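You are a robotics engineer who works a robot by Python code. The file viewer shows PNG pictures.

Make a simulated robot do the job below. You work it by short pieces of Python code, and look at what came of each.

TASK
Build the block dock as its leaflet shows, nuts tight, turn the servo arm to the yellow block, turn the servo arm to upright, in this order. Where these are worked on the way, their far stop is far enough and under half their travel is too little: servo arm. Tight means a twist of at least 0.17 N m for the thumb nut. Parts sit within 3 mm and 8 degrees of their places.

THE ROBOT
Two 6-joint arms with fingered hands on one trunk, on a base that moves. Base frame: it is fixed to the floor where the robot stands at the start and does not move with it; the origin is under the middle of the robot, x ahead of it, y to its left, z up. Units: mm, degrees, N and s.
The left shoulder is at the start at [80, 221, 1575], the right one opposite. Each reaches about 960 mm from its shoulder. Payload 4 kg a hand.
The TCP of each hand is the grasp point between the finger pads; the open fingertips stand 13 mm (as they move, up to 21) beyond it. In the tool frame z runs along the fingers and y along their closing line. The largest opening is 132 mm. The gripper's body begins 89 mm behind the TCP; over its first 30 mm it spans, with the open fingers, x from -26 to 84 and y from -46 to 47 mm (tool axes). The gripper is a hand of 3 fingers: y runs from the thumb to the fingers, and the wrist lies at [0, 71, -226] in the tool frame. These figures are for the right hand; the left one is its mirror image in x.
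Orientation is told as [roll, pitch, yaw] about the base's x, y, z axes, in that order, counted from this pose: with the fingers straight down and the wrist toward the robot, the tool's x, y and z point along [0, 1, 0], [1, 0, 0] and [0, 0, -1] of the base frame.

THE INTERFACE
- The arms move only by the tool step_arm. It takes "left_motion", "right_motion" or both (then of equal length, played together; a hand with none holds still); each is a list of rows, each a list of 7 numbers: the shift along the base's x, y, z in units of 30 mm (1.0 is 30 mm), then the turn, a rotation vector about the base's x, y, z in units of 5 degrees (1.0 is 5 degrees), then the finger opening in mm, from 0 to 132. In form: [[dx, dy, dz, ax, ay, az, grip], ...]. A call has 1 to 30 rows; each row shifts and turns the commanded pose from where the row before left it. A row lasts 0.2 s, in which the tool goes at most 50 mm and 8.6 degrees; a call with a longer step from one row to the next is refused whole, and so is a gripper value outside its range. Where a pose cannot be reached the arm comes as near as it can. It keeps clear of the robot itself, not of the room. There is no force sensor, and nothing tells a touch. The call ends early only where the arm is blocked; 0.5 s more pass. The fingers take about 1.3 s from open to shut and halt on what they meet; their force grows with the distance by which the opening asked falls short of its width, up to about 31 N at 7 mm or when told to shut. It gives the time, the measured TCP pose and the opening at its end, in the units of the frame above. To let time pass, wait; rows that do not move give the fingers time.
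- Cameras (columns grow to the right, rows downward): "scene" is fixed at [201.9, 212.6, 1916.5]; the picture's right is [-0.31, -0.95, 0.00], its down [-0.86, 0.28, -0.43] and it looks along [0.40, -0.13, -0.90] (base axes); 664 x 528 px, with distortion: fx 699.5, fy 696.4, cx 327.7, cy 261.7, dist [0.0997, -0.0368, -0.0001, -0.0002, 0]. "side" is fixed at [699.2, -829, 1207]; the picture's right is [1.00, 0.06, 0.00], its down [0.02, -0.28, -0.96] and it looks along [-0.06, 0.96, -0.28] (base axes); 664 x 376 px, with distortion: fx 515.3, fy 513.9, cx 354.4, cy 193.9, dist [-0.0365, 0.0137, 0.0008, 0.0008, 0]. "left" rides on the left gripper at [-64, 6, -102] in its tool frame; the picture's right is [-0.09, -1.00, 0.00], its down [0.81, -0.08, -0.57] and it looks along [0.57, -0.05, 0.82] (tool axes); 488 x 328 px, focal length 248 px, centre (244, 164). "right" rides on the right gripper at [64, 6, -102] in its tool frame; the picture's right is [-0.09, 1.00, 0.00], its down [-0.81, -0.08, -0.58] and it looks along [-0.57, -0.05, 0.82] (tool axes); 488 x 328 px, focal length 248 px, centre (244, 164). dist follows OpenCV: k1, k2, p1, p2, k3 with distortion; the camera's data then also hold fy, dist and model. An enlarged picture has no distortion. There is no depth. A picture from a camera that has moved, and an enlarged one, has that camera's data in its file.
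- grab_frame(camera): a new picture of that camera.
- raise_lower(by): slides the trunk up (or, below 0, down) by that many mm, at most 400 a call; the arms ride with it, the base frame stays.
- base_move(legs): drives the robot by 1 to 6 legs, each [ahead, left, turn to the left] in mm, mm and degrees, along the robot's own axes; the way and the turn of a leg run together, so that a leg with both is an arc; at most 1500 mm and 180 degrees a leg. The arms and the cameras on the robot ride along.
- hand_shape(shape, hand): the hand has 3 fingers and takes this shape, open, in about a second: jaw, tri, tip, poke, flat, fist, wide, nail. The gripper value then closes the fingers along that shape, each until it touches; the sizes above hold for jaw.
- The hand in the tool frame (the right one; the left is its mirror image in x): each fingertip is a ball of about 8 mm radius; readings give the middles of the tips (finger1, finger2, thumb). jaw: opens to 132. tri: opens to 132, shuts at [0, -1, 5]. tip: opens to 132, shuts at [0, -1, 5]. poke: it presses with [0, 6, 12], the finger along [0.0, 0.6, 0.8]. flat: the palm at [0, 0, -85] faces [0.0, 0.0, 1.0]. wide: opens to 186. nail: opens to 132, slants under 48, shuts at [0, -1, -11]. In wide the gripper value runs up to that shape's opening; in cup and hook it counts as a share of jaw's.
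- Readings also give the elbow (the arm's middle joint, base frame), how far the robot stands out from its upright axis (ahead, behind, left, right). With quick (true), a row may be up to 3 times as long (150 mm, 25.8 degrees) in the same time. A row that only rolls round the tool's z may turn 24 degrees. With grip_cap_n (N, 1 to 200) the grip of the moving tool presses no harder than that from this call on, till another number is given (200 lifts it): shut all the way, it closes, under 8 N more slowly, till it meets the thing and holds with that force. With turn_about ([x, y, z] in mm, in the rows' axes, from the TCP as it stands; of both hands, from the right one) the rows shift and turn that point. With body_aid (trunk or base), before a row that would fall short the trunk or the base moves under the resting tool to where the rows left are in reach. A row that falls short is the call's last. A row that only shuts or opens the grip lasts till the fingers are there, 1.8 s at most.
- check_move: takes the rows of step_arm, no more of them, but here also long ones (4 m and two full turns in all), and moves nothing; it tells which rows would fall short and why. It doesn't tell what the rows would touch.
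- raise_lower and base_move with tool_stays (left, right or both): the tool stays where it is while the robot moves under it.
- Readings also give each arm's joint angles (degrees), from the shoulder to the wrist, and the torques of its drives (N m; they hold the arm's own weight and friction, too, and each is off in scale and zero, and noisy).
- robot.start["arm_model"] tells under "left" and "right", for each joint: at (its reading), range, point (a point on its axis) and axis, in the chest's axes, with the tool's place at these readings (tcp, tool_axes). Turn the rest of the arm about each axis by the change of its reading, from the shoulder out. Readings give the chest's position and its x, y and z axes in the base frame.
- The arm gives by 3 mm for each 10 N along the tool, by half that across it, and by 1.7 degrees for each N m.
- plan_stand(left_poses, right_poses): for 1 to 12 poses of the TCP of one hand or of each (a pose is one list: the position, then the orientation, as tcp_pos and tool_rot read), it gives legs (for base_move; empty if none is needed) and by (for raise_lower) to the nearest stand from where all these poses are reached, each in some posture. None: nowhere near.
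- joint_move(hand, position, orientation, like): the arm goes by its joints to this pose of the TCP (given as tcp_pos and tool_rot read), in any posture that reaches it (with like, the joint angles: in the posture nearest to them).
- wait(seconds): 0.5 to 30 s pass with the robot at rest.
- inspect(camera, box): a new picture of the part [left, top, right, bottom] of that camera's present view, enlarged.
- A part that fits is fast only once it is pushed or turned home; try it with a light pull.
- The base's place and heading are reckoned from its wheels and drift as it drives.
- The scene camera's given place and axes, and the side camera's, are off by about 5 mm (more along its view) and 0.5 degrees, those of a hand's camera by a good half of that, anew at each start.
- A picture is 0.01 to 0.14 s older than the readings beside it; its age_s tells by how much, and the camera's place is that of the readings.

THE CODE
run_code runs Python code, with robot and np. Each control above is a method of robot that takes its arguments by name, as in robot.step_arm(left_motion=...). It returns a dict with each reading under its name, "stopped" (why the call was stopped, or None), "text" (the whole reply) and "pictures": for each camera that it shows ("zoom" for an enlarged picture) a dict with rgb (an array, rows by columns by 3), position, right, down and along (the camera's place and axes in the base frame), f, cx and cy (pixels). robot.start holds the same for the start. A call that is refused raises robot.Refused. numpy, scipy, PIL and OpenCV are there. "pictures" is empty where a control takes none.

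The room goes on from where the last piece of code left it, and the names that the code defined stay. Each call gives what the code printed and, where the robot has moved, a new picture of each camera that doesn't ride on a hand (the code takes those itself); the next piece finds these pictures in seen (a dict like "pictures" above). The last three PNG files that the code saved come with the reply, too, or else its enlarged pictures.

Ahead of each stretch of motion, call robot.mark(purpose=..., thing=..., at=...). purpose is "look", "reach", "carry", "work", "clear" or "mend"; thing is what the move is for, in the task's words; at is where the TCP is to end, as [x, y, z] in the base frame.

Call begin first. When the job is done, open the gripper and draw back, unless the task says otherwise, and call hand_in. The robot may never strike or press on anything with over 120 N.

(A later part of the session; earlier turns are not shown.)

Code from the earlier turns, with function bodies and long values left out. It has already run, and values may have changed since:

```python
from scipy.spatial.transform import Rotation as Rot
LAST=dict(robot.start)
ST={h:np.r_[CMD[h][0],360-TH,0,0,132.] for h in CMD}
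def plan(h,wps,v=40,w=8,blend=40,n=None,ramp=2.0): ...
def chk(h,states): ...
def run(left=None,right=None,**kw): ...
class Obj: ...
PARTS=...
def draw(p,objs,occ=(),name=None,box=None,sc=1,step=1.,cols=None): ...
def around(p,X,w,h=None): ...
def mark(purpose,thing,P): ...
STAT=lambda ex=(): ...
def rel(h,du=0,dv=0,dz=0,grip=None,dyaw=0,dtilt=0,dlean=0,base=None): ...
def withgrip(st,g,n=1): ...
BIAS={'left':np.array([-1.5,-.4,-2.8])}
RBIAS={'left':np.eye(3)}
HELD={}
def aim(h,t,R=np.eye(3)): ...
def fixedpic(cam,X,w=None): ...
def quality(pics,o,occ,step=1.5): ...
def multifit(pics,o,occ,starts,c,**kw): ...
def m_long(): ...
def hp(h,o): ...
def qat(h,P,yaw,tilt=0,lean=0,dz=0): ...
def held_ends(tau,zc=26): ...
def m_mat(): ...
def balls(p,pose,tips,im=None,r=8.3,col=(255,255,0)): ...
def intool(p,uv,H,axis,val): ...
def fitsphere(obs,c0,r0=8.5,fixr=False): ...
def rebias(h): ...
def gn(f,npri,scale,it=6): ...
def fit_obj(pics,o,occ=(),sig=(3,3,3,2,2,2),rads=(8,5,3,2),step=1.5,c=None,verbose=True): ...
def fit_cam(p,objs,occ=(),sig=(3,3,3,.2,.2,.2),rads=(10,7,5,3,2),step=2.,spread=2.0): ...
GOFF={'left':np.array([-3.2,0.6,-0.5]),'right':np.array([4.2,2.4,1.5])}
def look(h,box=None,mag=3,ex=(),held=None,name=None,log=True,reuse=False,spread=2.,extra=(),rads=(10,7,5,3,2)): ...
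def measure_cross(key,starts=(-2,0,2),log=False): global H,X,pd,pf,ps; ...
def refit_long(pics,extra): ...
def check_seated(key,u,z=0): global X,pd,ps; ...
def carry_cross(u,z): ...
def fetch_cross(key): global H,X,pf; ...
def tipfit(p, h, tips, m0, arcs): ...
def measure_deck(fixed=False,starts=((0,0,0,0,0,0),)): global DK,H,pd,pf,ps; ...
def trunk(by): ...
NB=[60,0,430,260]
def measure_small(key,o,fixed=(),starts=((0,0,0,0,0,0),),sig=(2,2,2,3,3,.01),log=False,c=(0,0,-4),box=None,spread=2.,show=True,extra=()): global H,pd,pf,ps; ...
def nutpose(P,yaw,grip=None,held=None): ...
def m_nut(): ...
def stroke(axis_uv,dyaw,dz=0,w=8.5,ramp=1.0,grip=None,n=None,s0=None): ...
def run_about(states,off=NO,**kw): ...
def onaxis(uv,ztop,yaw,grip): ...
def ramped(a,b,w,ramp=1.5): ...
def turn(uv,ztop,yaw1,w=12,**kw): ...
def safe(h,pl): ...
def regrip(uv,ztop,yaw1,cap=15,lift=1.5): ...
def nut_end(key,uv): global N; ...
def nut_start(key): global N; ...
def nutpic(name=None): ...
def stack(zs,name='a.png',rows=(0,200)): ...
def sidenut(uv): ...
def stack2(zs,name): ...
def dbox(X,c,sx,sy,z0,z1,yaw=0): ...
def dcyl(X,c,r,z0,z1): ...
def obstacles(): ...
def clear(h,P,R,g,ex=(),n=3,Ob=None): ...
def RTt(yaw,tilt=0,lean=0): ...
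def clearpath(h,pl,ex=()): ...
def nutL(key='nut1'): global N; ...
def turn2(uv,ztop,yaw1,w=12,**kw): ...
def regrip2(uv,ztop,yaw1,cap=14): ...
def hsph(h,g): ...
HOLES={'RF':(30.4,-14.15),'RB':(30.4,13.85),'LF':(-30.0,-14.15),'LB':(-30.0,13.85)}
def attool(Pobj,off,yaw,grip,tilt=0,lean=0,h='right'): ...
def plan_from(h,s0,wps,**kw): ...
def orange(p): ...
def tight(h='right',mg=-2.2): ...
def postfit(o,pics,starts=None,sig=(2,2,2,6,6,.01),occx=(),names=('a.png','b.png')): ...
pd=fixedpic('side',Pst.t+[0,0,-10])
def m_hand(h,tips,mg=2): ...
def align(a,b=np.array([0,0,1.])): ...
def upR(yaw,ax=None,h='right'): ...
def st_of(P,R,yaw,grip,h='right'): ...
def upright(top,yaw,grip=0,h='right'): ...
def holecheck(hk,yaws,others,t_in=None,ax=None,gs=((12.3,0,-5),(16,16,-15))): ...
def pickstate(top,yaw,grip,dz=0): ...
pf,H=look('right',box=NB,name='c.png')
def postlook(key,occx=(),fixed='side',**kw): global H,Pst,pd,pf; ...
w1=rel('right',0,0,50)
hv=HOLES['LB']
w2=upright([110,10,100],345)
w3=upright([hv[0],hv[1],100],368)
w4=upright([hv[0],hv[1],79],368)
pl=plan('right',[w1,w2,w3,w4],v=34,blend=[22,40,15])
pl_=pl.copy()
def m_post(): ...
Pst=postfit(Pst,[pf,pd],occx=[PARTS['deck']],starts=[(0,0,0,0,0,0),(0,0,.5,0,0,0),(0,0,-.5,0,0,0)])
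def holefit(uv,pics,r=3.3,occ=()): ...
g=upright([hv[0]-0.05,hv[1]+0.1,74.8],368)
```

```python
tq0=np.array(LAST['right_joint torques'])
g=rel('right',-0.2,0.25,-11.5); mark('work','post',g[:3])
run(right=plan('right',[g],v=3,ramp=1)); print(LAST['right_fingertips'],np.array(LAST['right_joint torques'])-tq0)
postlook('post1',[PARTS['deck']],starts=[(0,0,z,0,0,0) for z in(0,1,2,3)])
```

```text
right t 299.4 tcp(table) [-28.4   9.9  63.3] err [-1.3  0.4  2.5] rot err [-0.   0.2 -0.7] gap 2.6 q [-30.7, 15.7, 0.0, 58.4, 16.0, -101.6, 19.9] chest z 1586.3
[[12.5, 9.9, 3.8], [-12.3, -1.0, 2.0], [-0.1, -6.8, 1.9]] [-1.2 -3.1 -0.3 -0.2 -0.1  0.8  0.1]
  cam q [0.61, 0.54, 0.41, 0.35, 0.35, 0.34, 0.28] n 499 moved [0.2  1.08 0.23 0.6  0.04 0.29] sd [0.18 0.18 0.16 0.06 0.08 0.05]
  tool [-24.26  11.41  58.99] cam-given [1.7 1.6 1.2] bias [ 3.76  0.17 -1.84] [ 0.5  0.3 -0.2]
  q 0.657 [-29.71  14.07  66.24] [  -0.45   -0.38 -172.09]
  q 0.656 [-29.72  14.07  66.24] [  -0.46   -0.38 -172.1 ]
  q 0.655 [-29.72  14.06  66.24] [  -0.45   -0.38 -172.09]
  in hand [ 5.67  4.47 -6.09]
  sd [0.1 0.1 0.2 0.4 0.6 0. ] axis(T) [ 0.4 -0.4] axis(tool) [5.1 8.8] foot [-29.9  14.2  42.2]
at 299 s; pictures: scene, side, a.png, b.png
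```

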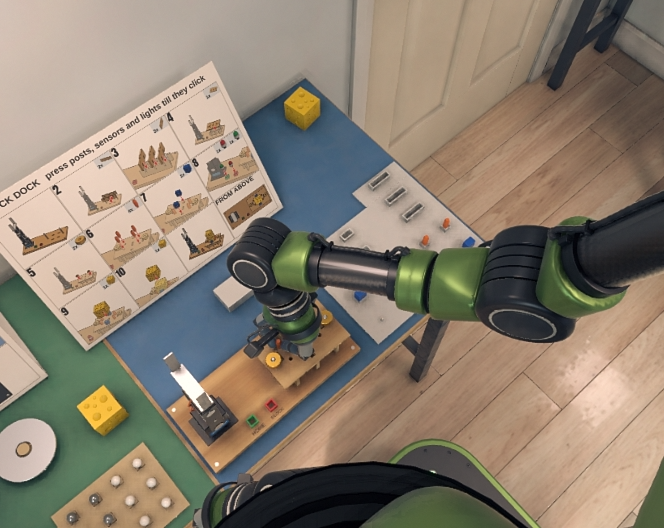

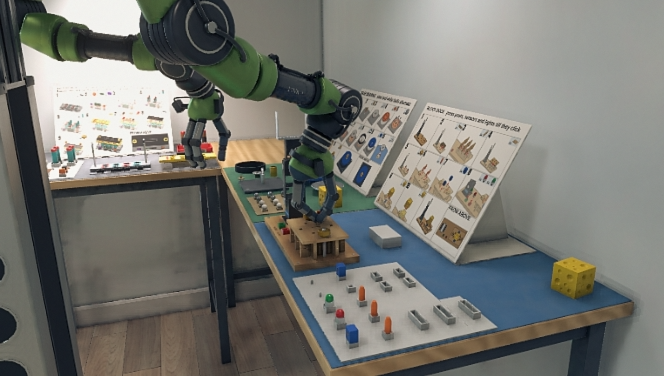

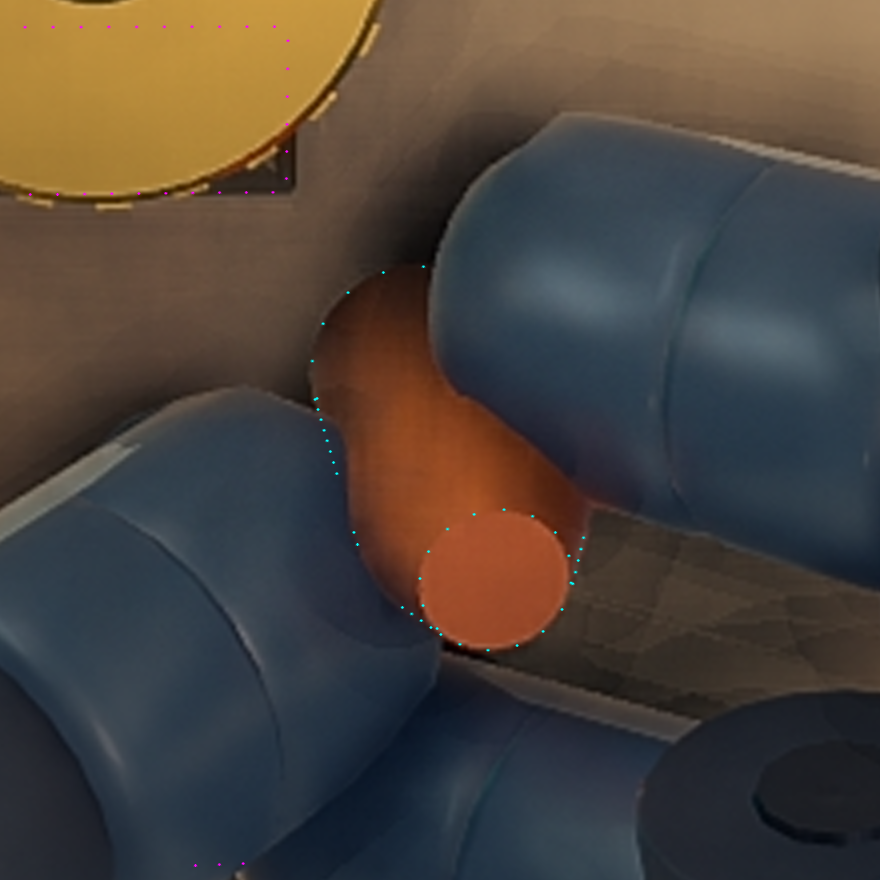

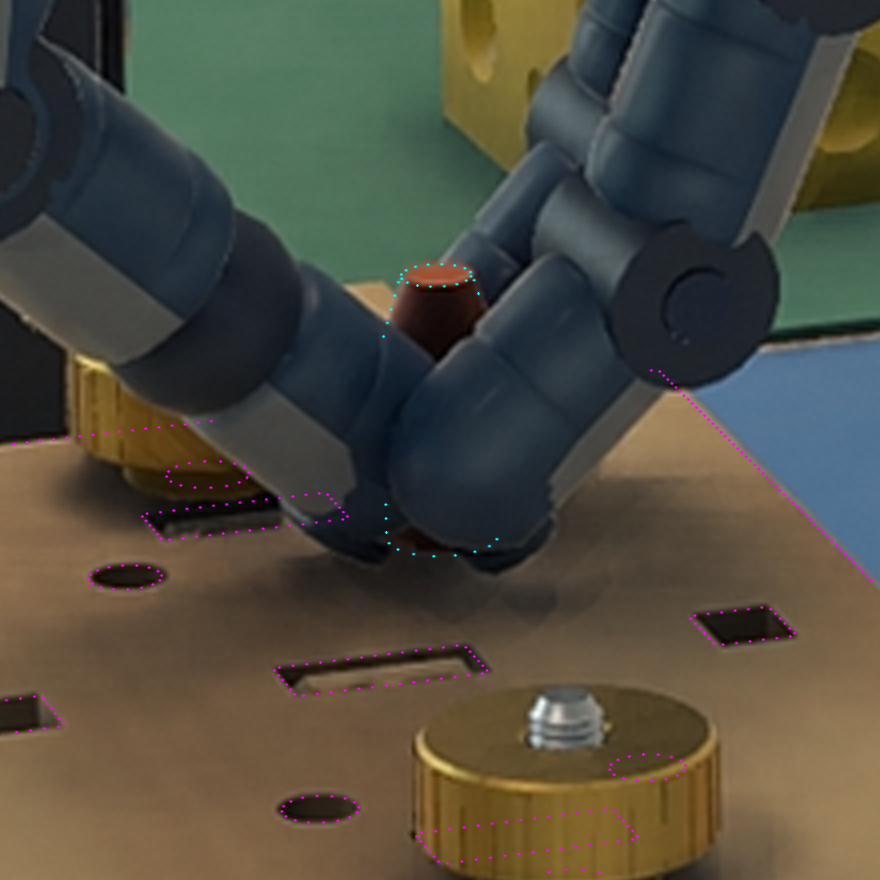

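```python
g=rel('right',0,0,-3.5); mark('work','post',g[:3])
run(right=plan('right',[g],v=2,ramp=1),grip_cap_n=31); print(LAST['right_fingertips'],np.array(LAST['right_joint torques'])-tq0)
postlook('post1',[PARTS['deck']],starts=[(0,0,z,0,0,0) for z in(0,1,2,3)])
```

```text
right t 300.4 tcp(table) [-29.5   9.   60.2] err [-2.3  1.4  2.9] rot err [ 0.1  0.1 -0.7] gap 1.6 q [-30.8, 15.9, 0.0, 57.4, 16.1, -100.8, 19.8] chest z 1585.8
[[12.2, 7.5, 2.9], [-12.1, -6.6, -0.6], [-0.4, -3.7, 0.6]] [ 0.1 -3.  -0.8 -1.6 -0.3  1.6  0.1]
  cam q [0.65, 0.37, 0.34, 0.31, 0.3, 0.27, 0.1] n 478 moved [-0.44  1.16  0.82  0.67  0.02  0.36] sd [0.16 0.18 0.14 0.07 0.07 0.05]
  tool [-25.55   9.77  55.69] cam-given [1.1 1.7 1.8] bias [ 2.47 -1.46 -1.65] [ 0.5  0.4 -0.1]
  q 0.569 [-30.12  14.1   65.46] [   0.33   -3.57 -172.04]
  q 0.351 [-30.23  13.04  64.29] [  -2.87  -13.24 -171.6 ]
  q 0.340 [-30.15  13.25  64.45] [  -0.55  -10.9  -171.97]
  in hand [ 4.8   6.41 -8.42]
  sd [0.4 0.2 0.4 1.  2.1 0. ] axis(T) [3.5 0.8] axis(tool) [2.  9.6] foot [-31.6  13.8  41.5]
at 300 s; pictures: scene, side, a.png, b.png
```

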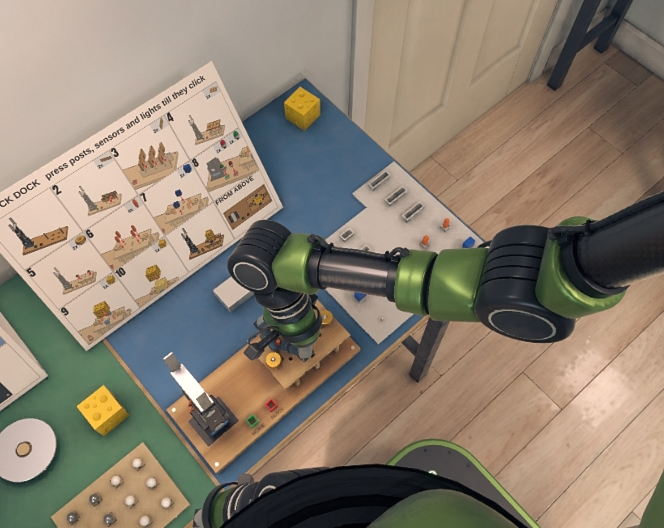

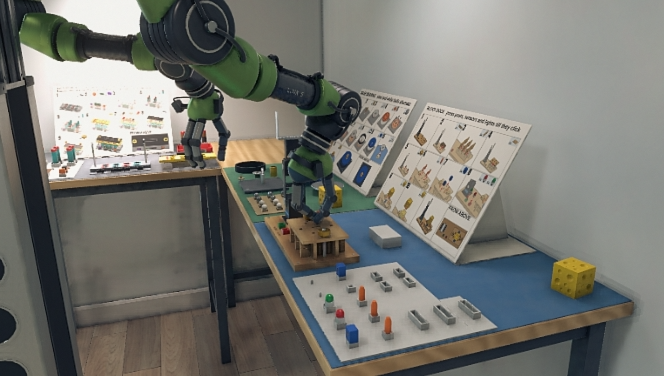

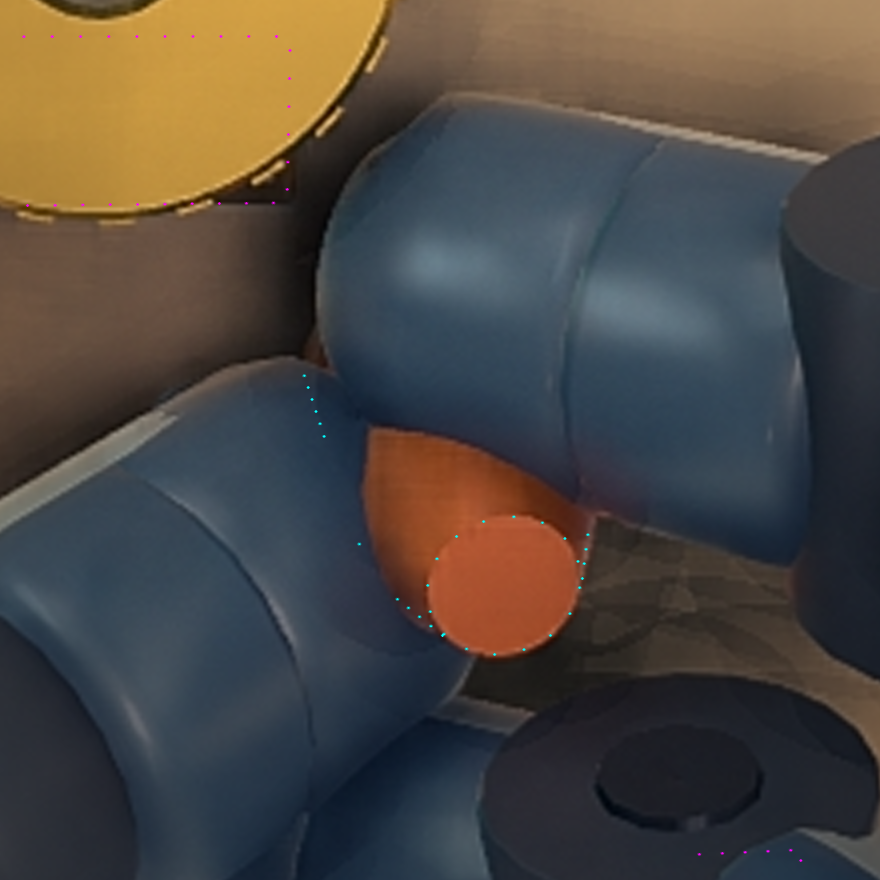

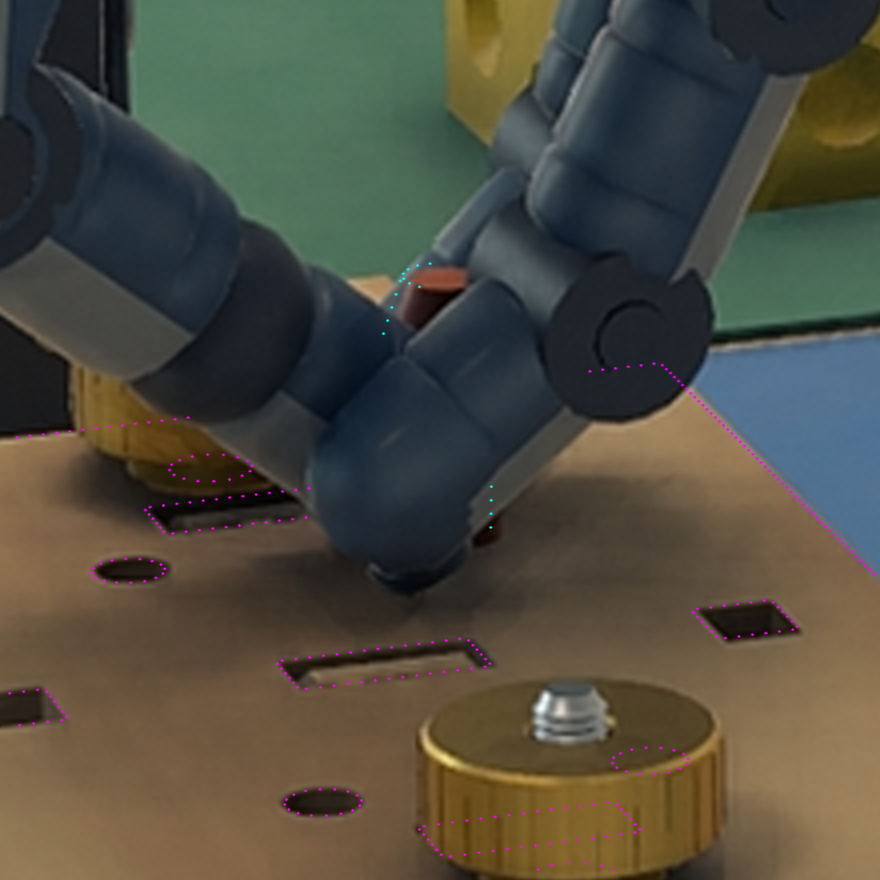

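```python
def topfit(t0,pics,r=3.1,names=('a.png','b.png')):
    # upright post: position only
    o=m_post().at(np.array(t0,float),np.eye(3)); o=multifit(pics,o,[tight()]+STAT(('post1','post2','post3','post4')),[(0,0,z,0,0,0) for z in(-.7,0,.7,1.5,3)],(0,0,-10),sig=(1,1,2,.5,.5,.01),rads=(6,4,3,2),step=.7)
    for p,nm in zip(pics,names): draw(p,[o],[tight()],nm,box=around(p,o.t+[0,0,-10],160,160),sc=4,step=1.2)
    return o
g=rel('right',0,0,6); mark('work','post',g[:3])
run(right=plan('right',[g],v=2.5,ramp=1)); print(LAST['right_fingertips'],np.array(LAST['right_joint torques'])-tq0)
pf,H=look('right',box=NB,ex=('post1',),held=Pst); pd=fixedpic('side',[*hv,55]); o=topfit([*hv,65.3],[pf,pd])
```

```text
right t 301.5 tcp(table) [-28.    4.3  62. ] err [-6.9 -0.  -1.3] rot err [-0.2  0.5 -0.5] gap 0.1 q [-31.0, 15.5, 0.0, 58.4, 16.1, -101.8, 20.1] chest z 1585.7
[[12.9, -5.8, -1.3], [-11.5, -12.2, -2.9], [-0.8, 3.1, -1.3]] [ 1.6  7.1 -0.5  4.4 -0.5  2.7  0.1]
  cam q [0.6, 0.6, 0.6, 0.57, 0.55, 0.27, 0.18] n 452 moved [0.25 0.44 1.34 0.66 0.02 0.39] sd [0.18 0.19 0.17 0.07 0.08 0.05]
  tool [-24.57   5.44  57.4 ] cam-given [1.8 0.9 2.3] bias [ 3.45 -5.8  -5.93] [ 0.1  0.2 -0. ]
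  q 0.389 [-29.44  15.47  63.51] [ 0.06 -0.01 -0.  ]
  q 0.362 [-29.42  15.48  64.03] [ 0.06 -0.01 -0.  ]
  q 0.319 [-30.44  15.37  66.27] [ 0.22  0.   -0.  ]
at 302 s; pictures: scene, side, a.png, b.png
```

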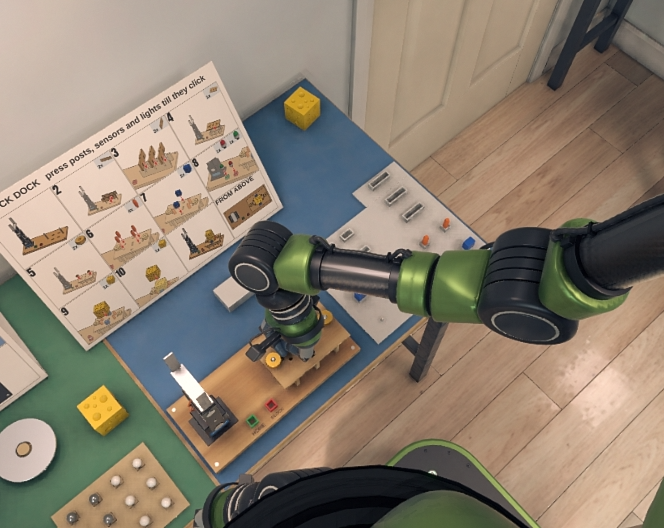

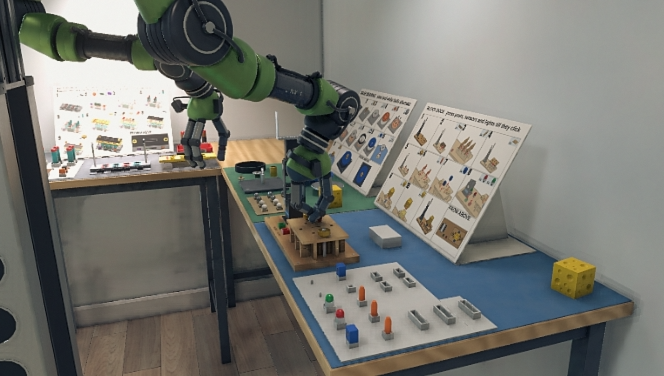

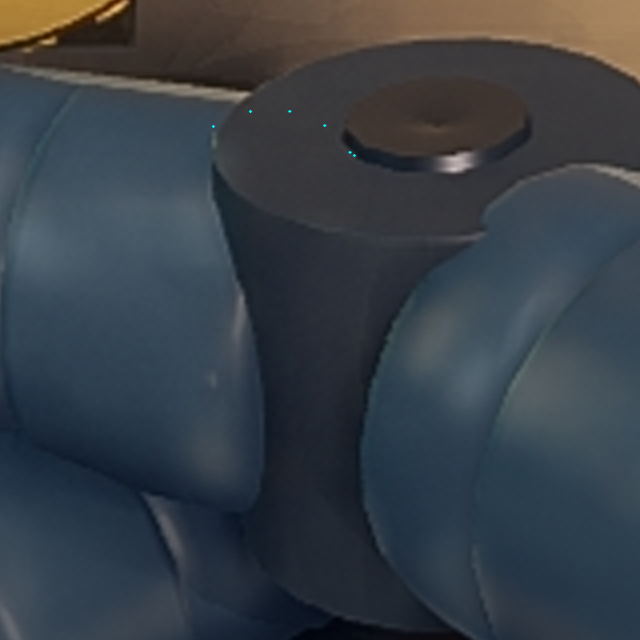

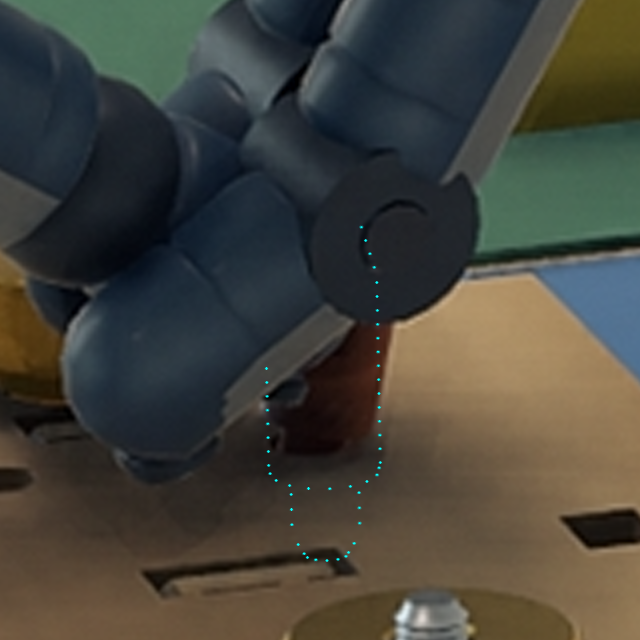

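```python
o=ST['right'].copy(); o[6]=19; mark('mend','post',o[:3]); run(right=np.array([o]),grip_cap_n=12); print(LAST['right_fingertips'],np.array(LAST['right_joint torques'])-tq0)
pf,H=look('right',box=NB,ex=('post1',),held=None); pd=fixedpic('side',[*hv,55])
Pst=m_post().at(np.array([*hv,65.3]),np.eye(3)); Pst=postfit(Pst,[pf,pd],occx=[PARTS['deck']],starts=[(0,0,z,a,0,0) for z in(0,1,2) for a in(0,-5)])
```

```text
right t 302.8 tcp(table) [-28.2   8.3  65.7] err [-2.9  0.2  2.4] rot err [ 0.   0.2 -0.6] gap 19.3 q [-30.8, 15.7, 0.0, 58.7, 16.1, -101.9, 20.2] chest z 1585.1
[[11.7, 18.5, 4.1], [-12.1, 17.6, 5.7], [0.3, -19.1, 3.8]] [ 0.3 -2.2 -0.1 -0.2 -0.1  0.6  0.1]
  cam q [0.59, 0.59, 0.58, 0.57, 0.55, 0.33, 0.28] n 599 moved [-0.03  0.5   0.68  0.5   0.28  0.42] sd [0.14 0.2  0.15 0.07 0.06 0.04]
  tool [-26.3   10.45  60.57] cam-given [1.5 1.  1.7] bias [ 1.72 -0.78 -2.76] [ 0.3  0.4 -0.2]
  q 0.758 [-29.64  13.9   66.4 ] [ 0.32  0.14 -0.  ]
  q 0.758 [-29.64  13.89  66.4 ] [0.32 0.14 0.  ]
  q 0.758 [-29.64  13.89  66.4 ] [ 0.32  0.14 -0.  ]
  in hand [ 3.35  4.73 -4.83]
  sd [0.1 0.1 0.2 0.4 0.5 0. ] axis(T) [ 0.1 -0.3] axis(tool) [5.6 8.8] foot [-29.7  14.   42.4]
at 303 s; pictures: scene, side, a.png, b.png
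```

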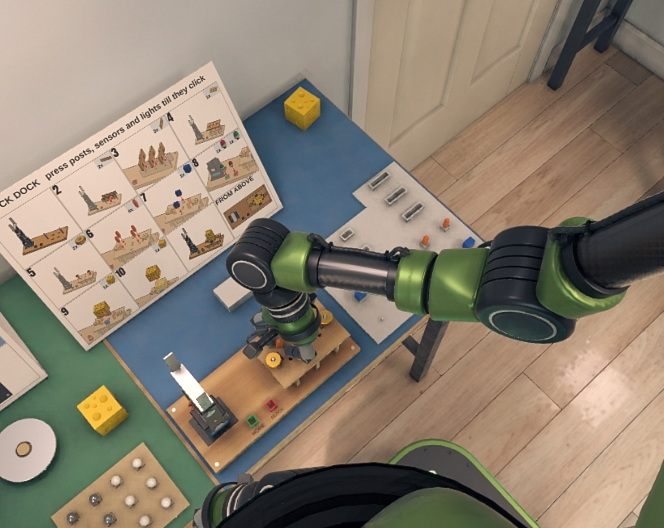

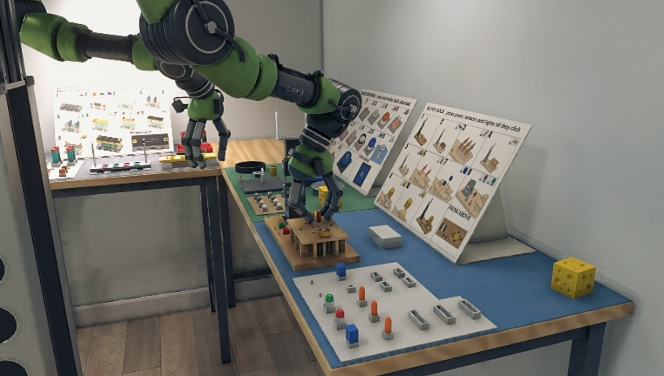

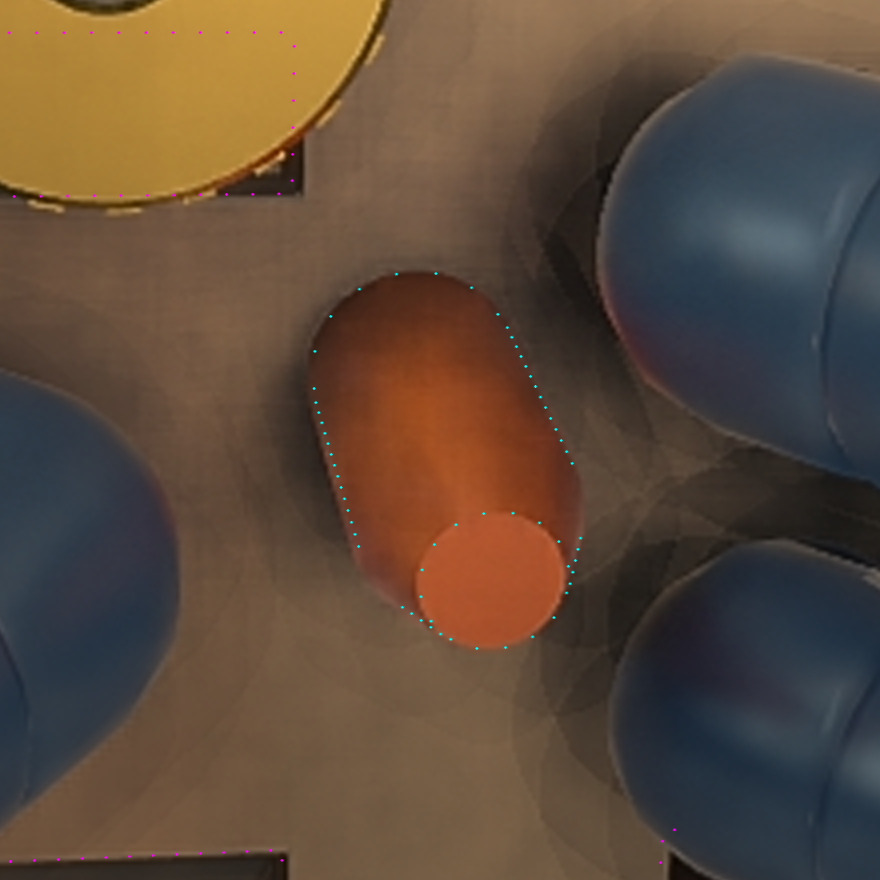

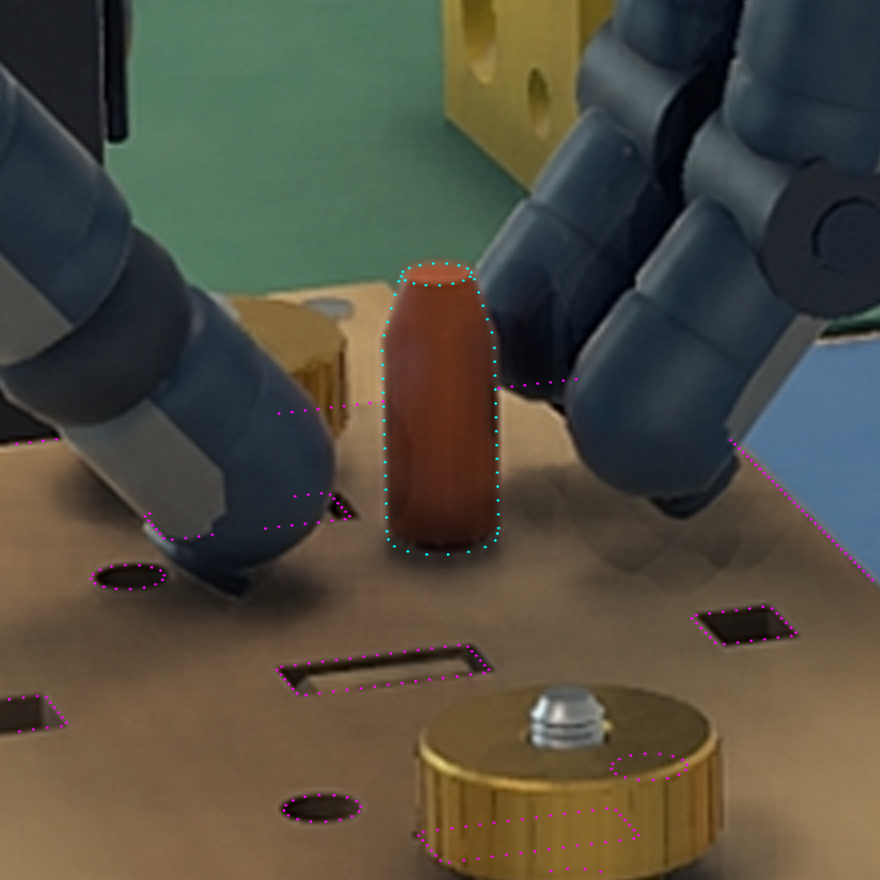

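```python
def m_post(): return Obj().cone(0,0,-23.4,-6.2,4.85,4.85).cone(0,0,-6.2,0,4.85,3.1).circ(0,0,0,3.1,16).circ(0,0,-23.4,4.85).cone(0,0,-29.6,-23.4,2.95,2.95).cone(0,0,-31.6,-29.6,2.0,2.95).circ(0,0,-31.6,2.0,12)
Pst=m_post().at(Pst.t,Pst.R)
BIAS['right']=np.array([3.5,-0.1,-4.4]); RBIAS['right']=Rot.from_rotvec([0.5,0.2,-0.4],degrees=True).as_matrix()
AXP=np.array([0.088,0.15,-0.985]); AXP/=np.linalg.norm(AXP); TIP=np.array([6.7,4.8,-3.0])
g=pickstate([-29.8,13.9,66.4],368,17); print(g-ST['right']); mark('mend','post',g[:3]); run(right=plan('right',[g],v=4))
pf,H=look('right',box=NB,ex=('post1',),held=None,name='c.png'); print(H.R.T@(np.array([-29.8,13.9,66.4])-H.t))
```

```text
[ 0.1 -1.7  3.2  0.1 -0.4  0.7 -2. ]
right t 303.7 tcp(table) [-27.9   7.6  68. ] err [-3.1  1.5  1.5] rot err [ 0.1 -0.1 -0.8] gap 16.2 q [-30.7, 15.7, 0.0, 59.1, 16.0, -102.8, 20.4] chest z 1585.4
  cam q [0.63, 0.63, 0.62, 0.62, 0.61, 0.57, 0.34] n 573 moved [0.6  0.24 0.23 0.6  0.17 0.32] sd [0.16 0.2  0.16 0.07 0.07 0.04]
  tool [-24.08  10.01  62.13] cam-given [2.1 0.7 1.2] bias [ 2.32 -0.66 -4.41] [ 0.5  0.3 -0.3]
[ 5.5  5.2 -3. ]
at 304 s; pictures: scene, side, c.png
```

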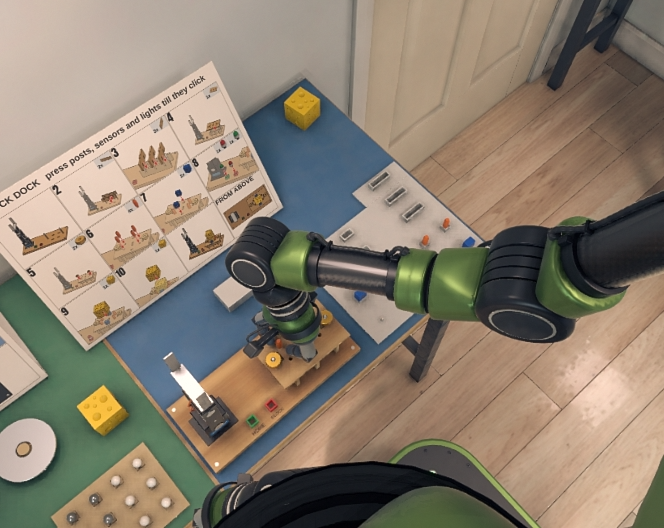

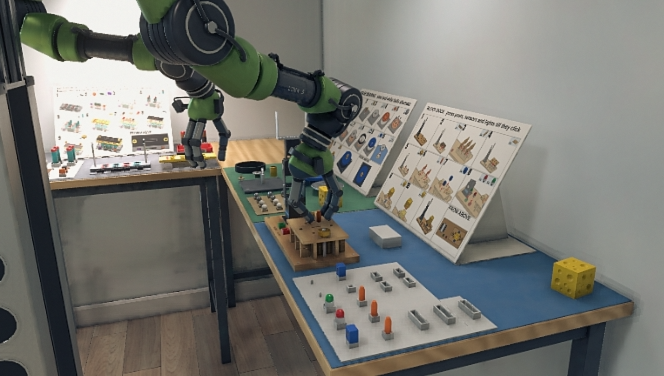

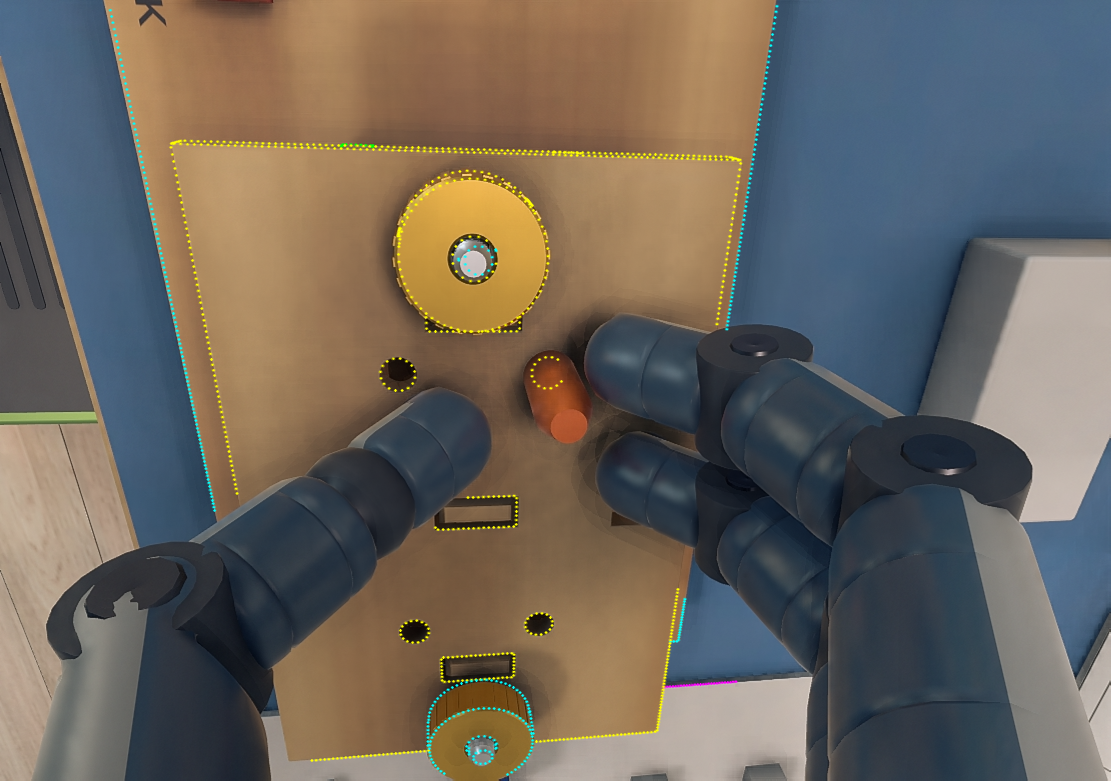

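```python
TIP=np.array([7.3,4.8,-3.0]); g=pickstate([-29.8,13.9,66.4],368,14)
run(right=withgrip(np.array([g]),0),grip_cap_n=16); print(LAST['right_fingertips'])
g=rel('right',0,0,8.5); run(right=plan('right',[g],v=4,ramp=1)); print(LAST['right_fingertips'])
HELD['right']=(np.array([6.8,5.0,-4.5]),align(np.array([0,0,-1.]),AXP)@np.diag([1,-1,-1.]))
postlook('post1',[PARTS['deck']],starts=[(0,0,z,a,0,0) for z in(-1,1) for a in(-3,3)]); print(Pst.t+Pst.R@[0,0,-31.6],LAST['right_joint torques'])
```

```text
right t 305.1 tcp(table) [-26.    8.9  68. ] err [-2.4  1.4  1.5] rot err [ 0.2 -0.  -0.7] gap 1.1 q [-30.5, 15.6, 0.0, 59.2, 15.9, -102.9, 20.2] chest z 1585.4
[[11.6, 12.5, 5.7], [-11.6, 3.2, 2.4], [0.0, -7.0, 3.5]]
right t 306.2 tcp(table) [-24.9   8.6  74.8] err [-2.7  0.3 -0.2] rot err [ 0.1  0.1 -0.7] gap 0.4 q [-30.4, 15.0, 0.0, 61.4, 15.9, -104.5, 20.6] chest z 1585.4
[[11.6, 12.5, 5.7], [-11.6, 3.2, 2.4], [0.1, -6.8, 3.8]]
  cam q [0.63, 0.63, 0.63, 0.63, 0.63, 0.63, 0.36] n 534 moved [-0.41 -0.28 -0.87  0.58 -0.08  0.  ] sd [0.18 0.19 0.15 0.06 0.07 0.04]
  tool [-21.42  10.49  69.36] cam-given [1.1 0.2 0.1] bias [ 3.2  -0.84 -5.64] [ 0.5  0.3 -0.6]
  q 0.661 [-27.52  12.99  74.6 ] [  -1.31   -2.25 -172.15]
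  q 0.661 [-27.53  12.99  74.6 ] [  -1.31   -2.25 -172.17]
  q 0.661 [-27.52  12.99  74.6 ] [  -1.33   -2.25 -172.26]
  in hand [ 6.12  4.01 -4.17]
  sd [0.1 0.1 0.2 0.4 0.5 0. ] axis(T) [ 2.4 -1. ] axis(tool) [2.8 7.3] foot [-28.5  13.4  50.6]
[-28.9  13.5  43. ] [1.4, 20.09, -1.08, 8.19, 0.3, -0.53, 0.07]
at 306 s; pictures: scene, side, a.png, b.png
```

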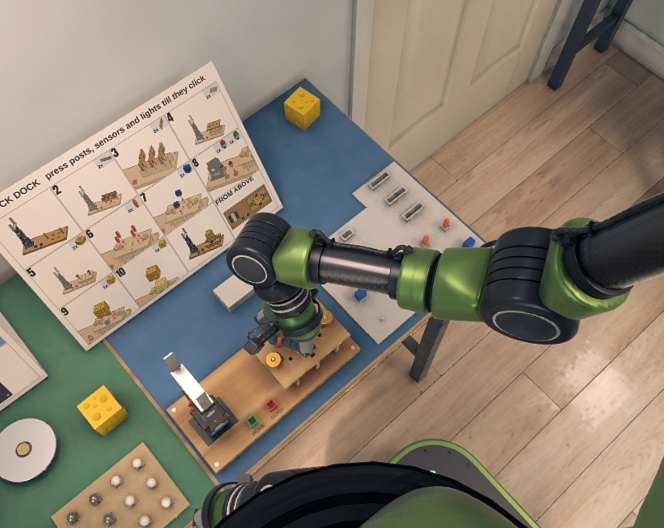

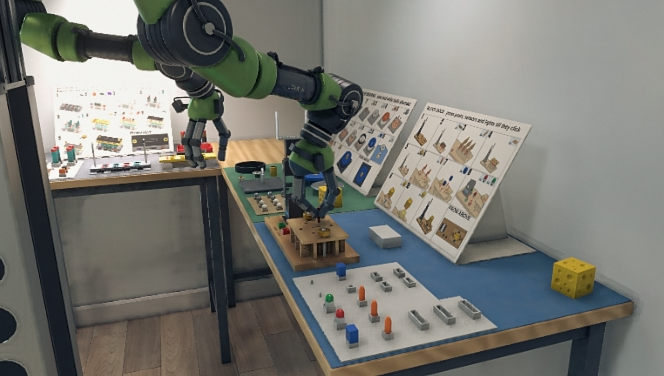

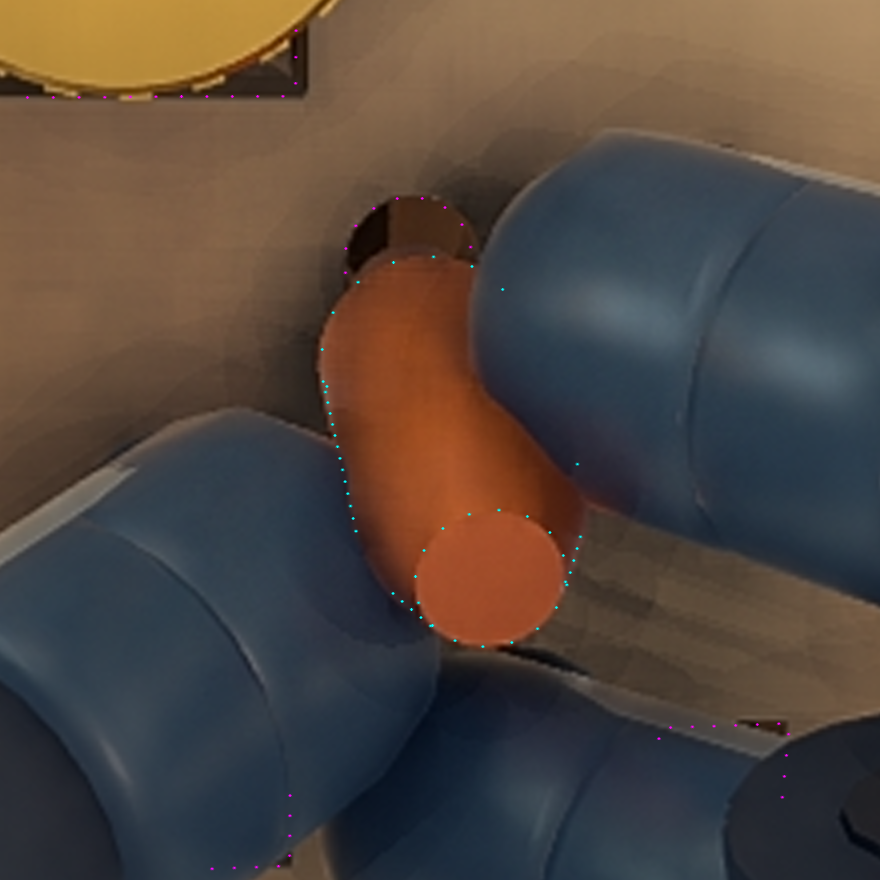

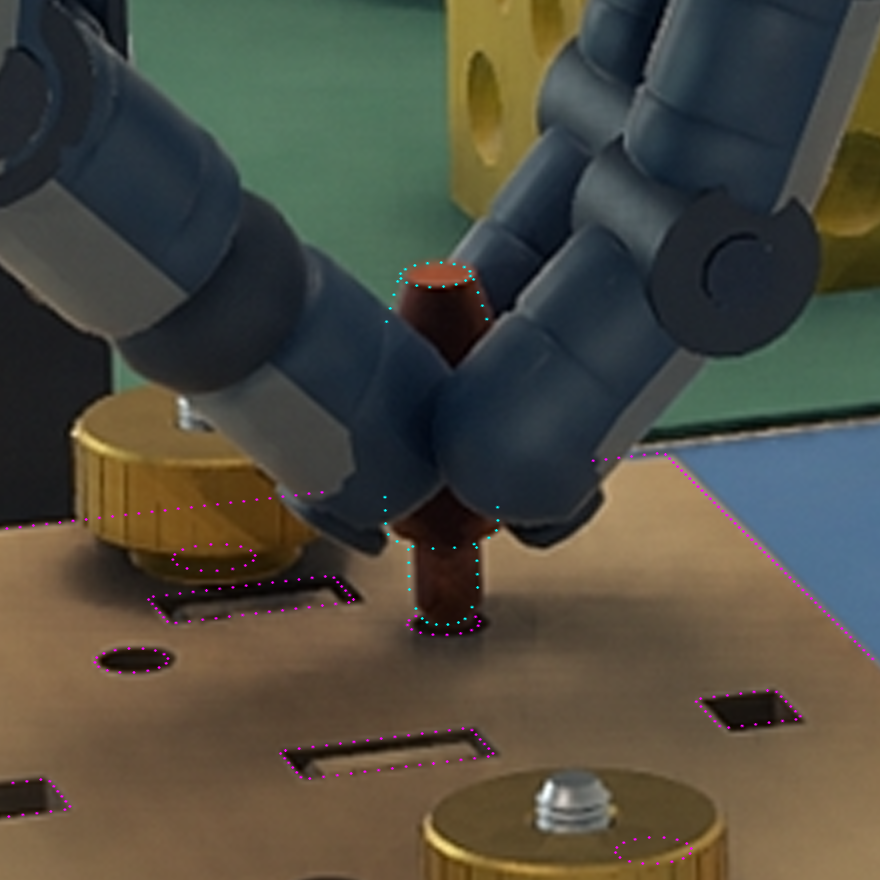

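```python
hv=(-30.0,13.9)
w1=upright([*hv,74.3],368); w2=upright([*hv,60.8],368); print(w1-ST['right']); mark('work','post',w2[:3])
pl=np.vstack([plan('right',[w1],v=2,w=2,ramp=1),plan_from('right',w1,[w2],v=3,ramp=1)])
run(right=pl); print(LAST['right_fingertips'],np.array(LAST['right_joint torques'])-tq0)
postlook('post1',[PARTS['deck']],starts=[(0,0,z,0,0,0) for z in(0,1,2,3,4.5)])
```

```text
[-0.1  2.4  0.   0.  -2.2  1.3  0. ]
right t 308.5 tcp(table) [-27.6   9.3  63.1] err [-2.8  0.7  1.6] rot err [ 0.   0.1 -1. ] gap 0.3 q [-31.4, 18.1, 0.0, 54.8, 14.9, -102.9, 21.5] chest z 1585.5
[[11.8, 11.3, 5.3], [-12.2, 1.0, 2.4], [-0.4, -7.1, 3.5]] [-0.9 -2.5  0.7 -0.4  0.   1.1 -0.2]
  cam q [0.65, 0.64, 0.35, 0.33, 0.33, 0.29, 0.25] n 537 moved [-0.39  0.57  1.17  0.63  0.03  0.38] sd [0.16 0.18 0.15 0.06 0.07 0.04]
  tool [-24.1   11.33  59.07] cam-given [1.1 1.1 2.2] bias [ 2.77 -0.83 -2.42] [ 0.5  0.4 -0.4]
  q 0.690 [-30.11  13.97  65.17] [  -0.16    1.82 -171.87]
  q 0.688 [-30.11  13.91  65.19] [  -0.9     1.29 -171.89]
  q 0.681 [-30.12  13.91  65.19] [  -0.81    1.32 -171.89]
  in hand [ 5.86  4.2  -5.31]
  sd [0.4 0.1 0.2 0.8 2.3 0. ] axis(T) [-1.8 -0.4] axis(tool) [4.7 7.1] foot [-29.4  14.1  41.2]
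at 308 s; pictures: scene, side, a.png, b.png
```

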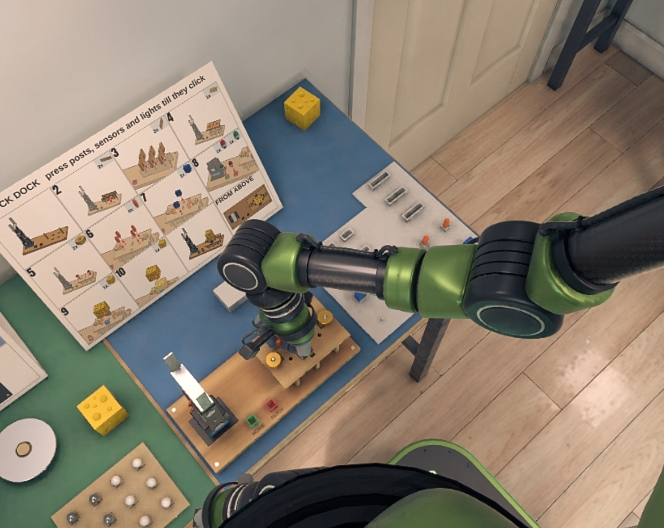

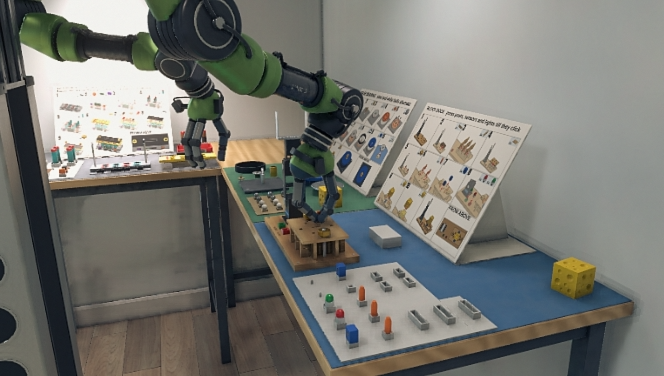

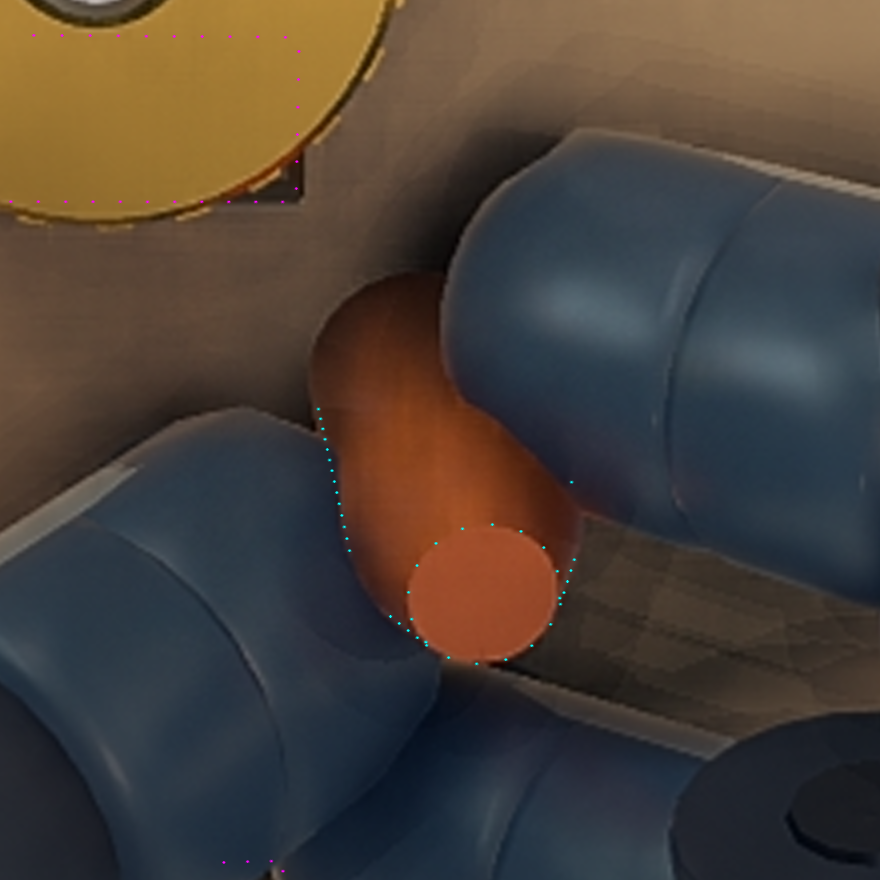

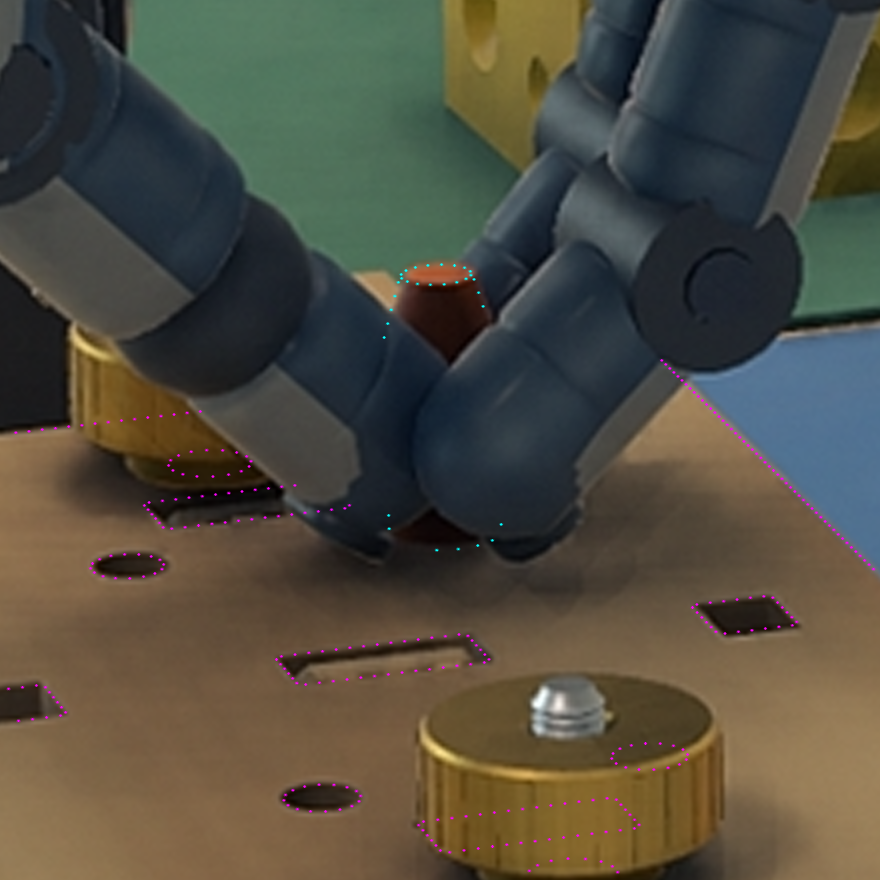

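```python
g=rel('right',0,0,4.8); mark('work','post',g[:3])
run(right=plan('right',[g],v=2.5,ramp=1)); print(LAST['right_fingertips'],np.array(LAST['right_joint torques'])-tq0)
postlook('post1',[PARTS['deck']],starts=[(0,0,z,0,0,0) for z in(0,-1,-2)])
```

```text
right t 309.6 tcp(table) [-26.9   9.7  65.4] err [-2.5 -0.  -0.9] rot err [-0.   0.2 -1. ] gap 0.0 q [-31.4, 17.8, 0.0, 55.8, 14.9, -103.5, 21.7] chest z 1583.9
[[12.0, 11.0, 5.6], [-13.1, -0.4, 2.8], [0.5, -6.5, 5.3]] [-0.3  3.6 -0.2  1.9  0.   0.2 -0.1]
  cam q [0.65, 0.64, 0.64, 0.64, 0.64, 0.55, 0.33] n 537 moved [ 0.14 -0.22  1.24  0.62  0.06  0.23] sd [0.16 0.18 0.15 0.06 0.07 0.04]
  tool [-23.76  11.26  60.82] cam-given [1.6 0.3 2.2] bias [ 3.11 -0.91 -5.48] [ 0.4  0.3 -0.4]
  q 0.728 [-29.81  13.96  65.19] [   0.52   -0.24 -171.91]
  q 0.726 [-29.8   13.96  65.19] [   0.48   -0.19 -171.91]
  q 0.726 [-29.8   13.97  65.18] [   0.5    -0.19 -171.92]
  in hand [ 5.8   4.04 -3.6 ]
  sd [0.2 0.1 0.2 0.5 0.9 0. ] axis(T) [0.2 0.5] axis(tool) [2.6 7.7] foot [-29.9  13.7  41.2]
at 310 s; pictures: scene, side, a.png, b.png
```

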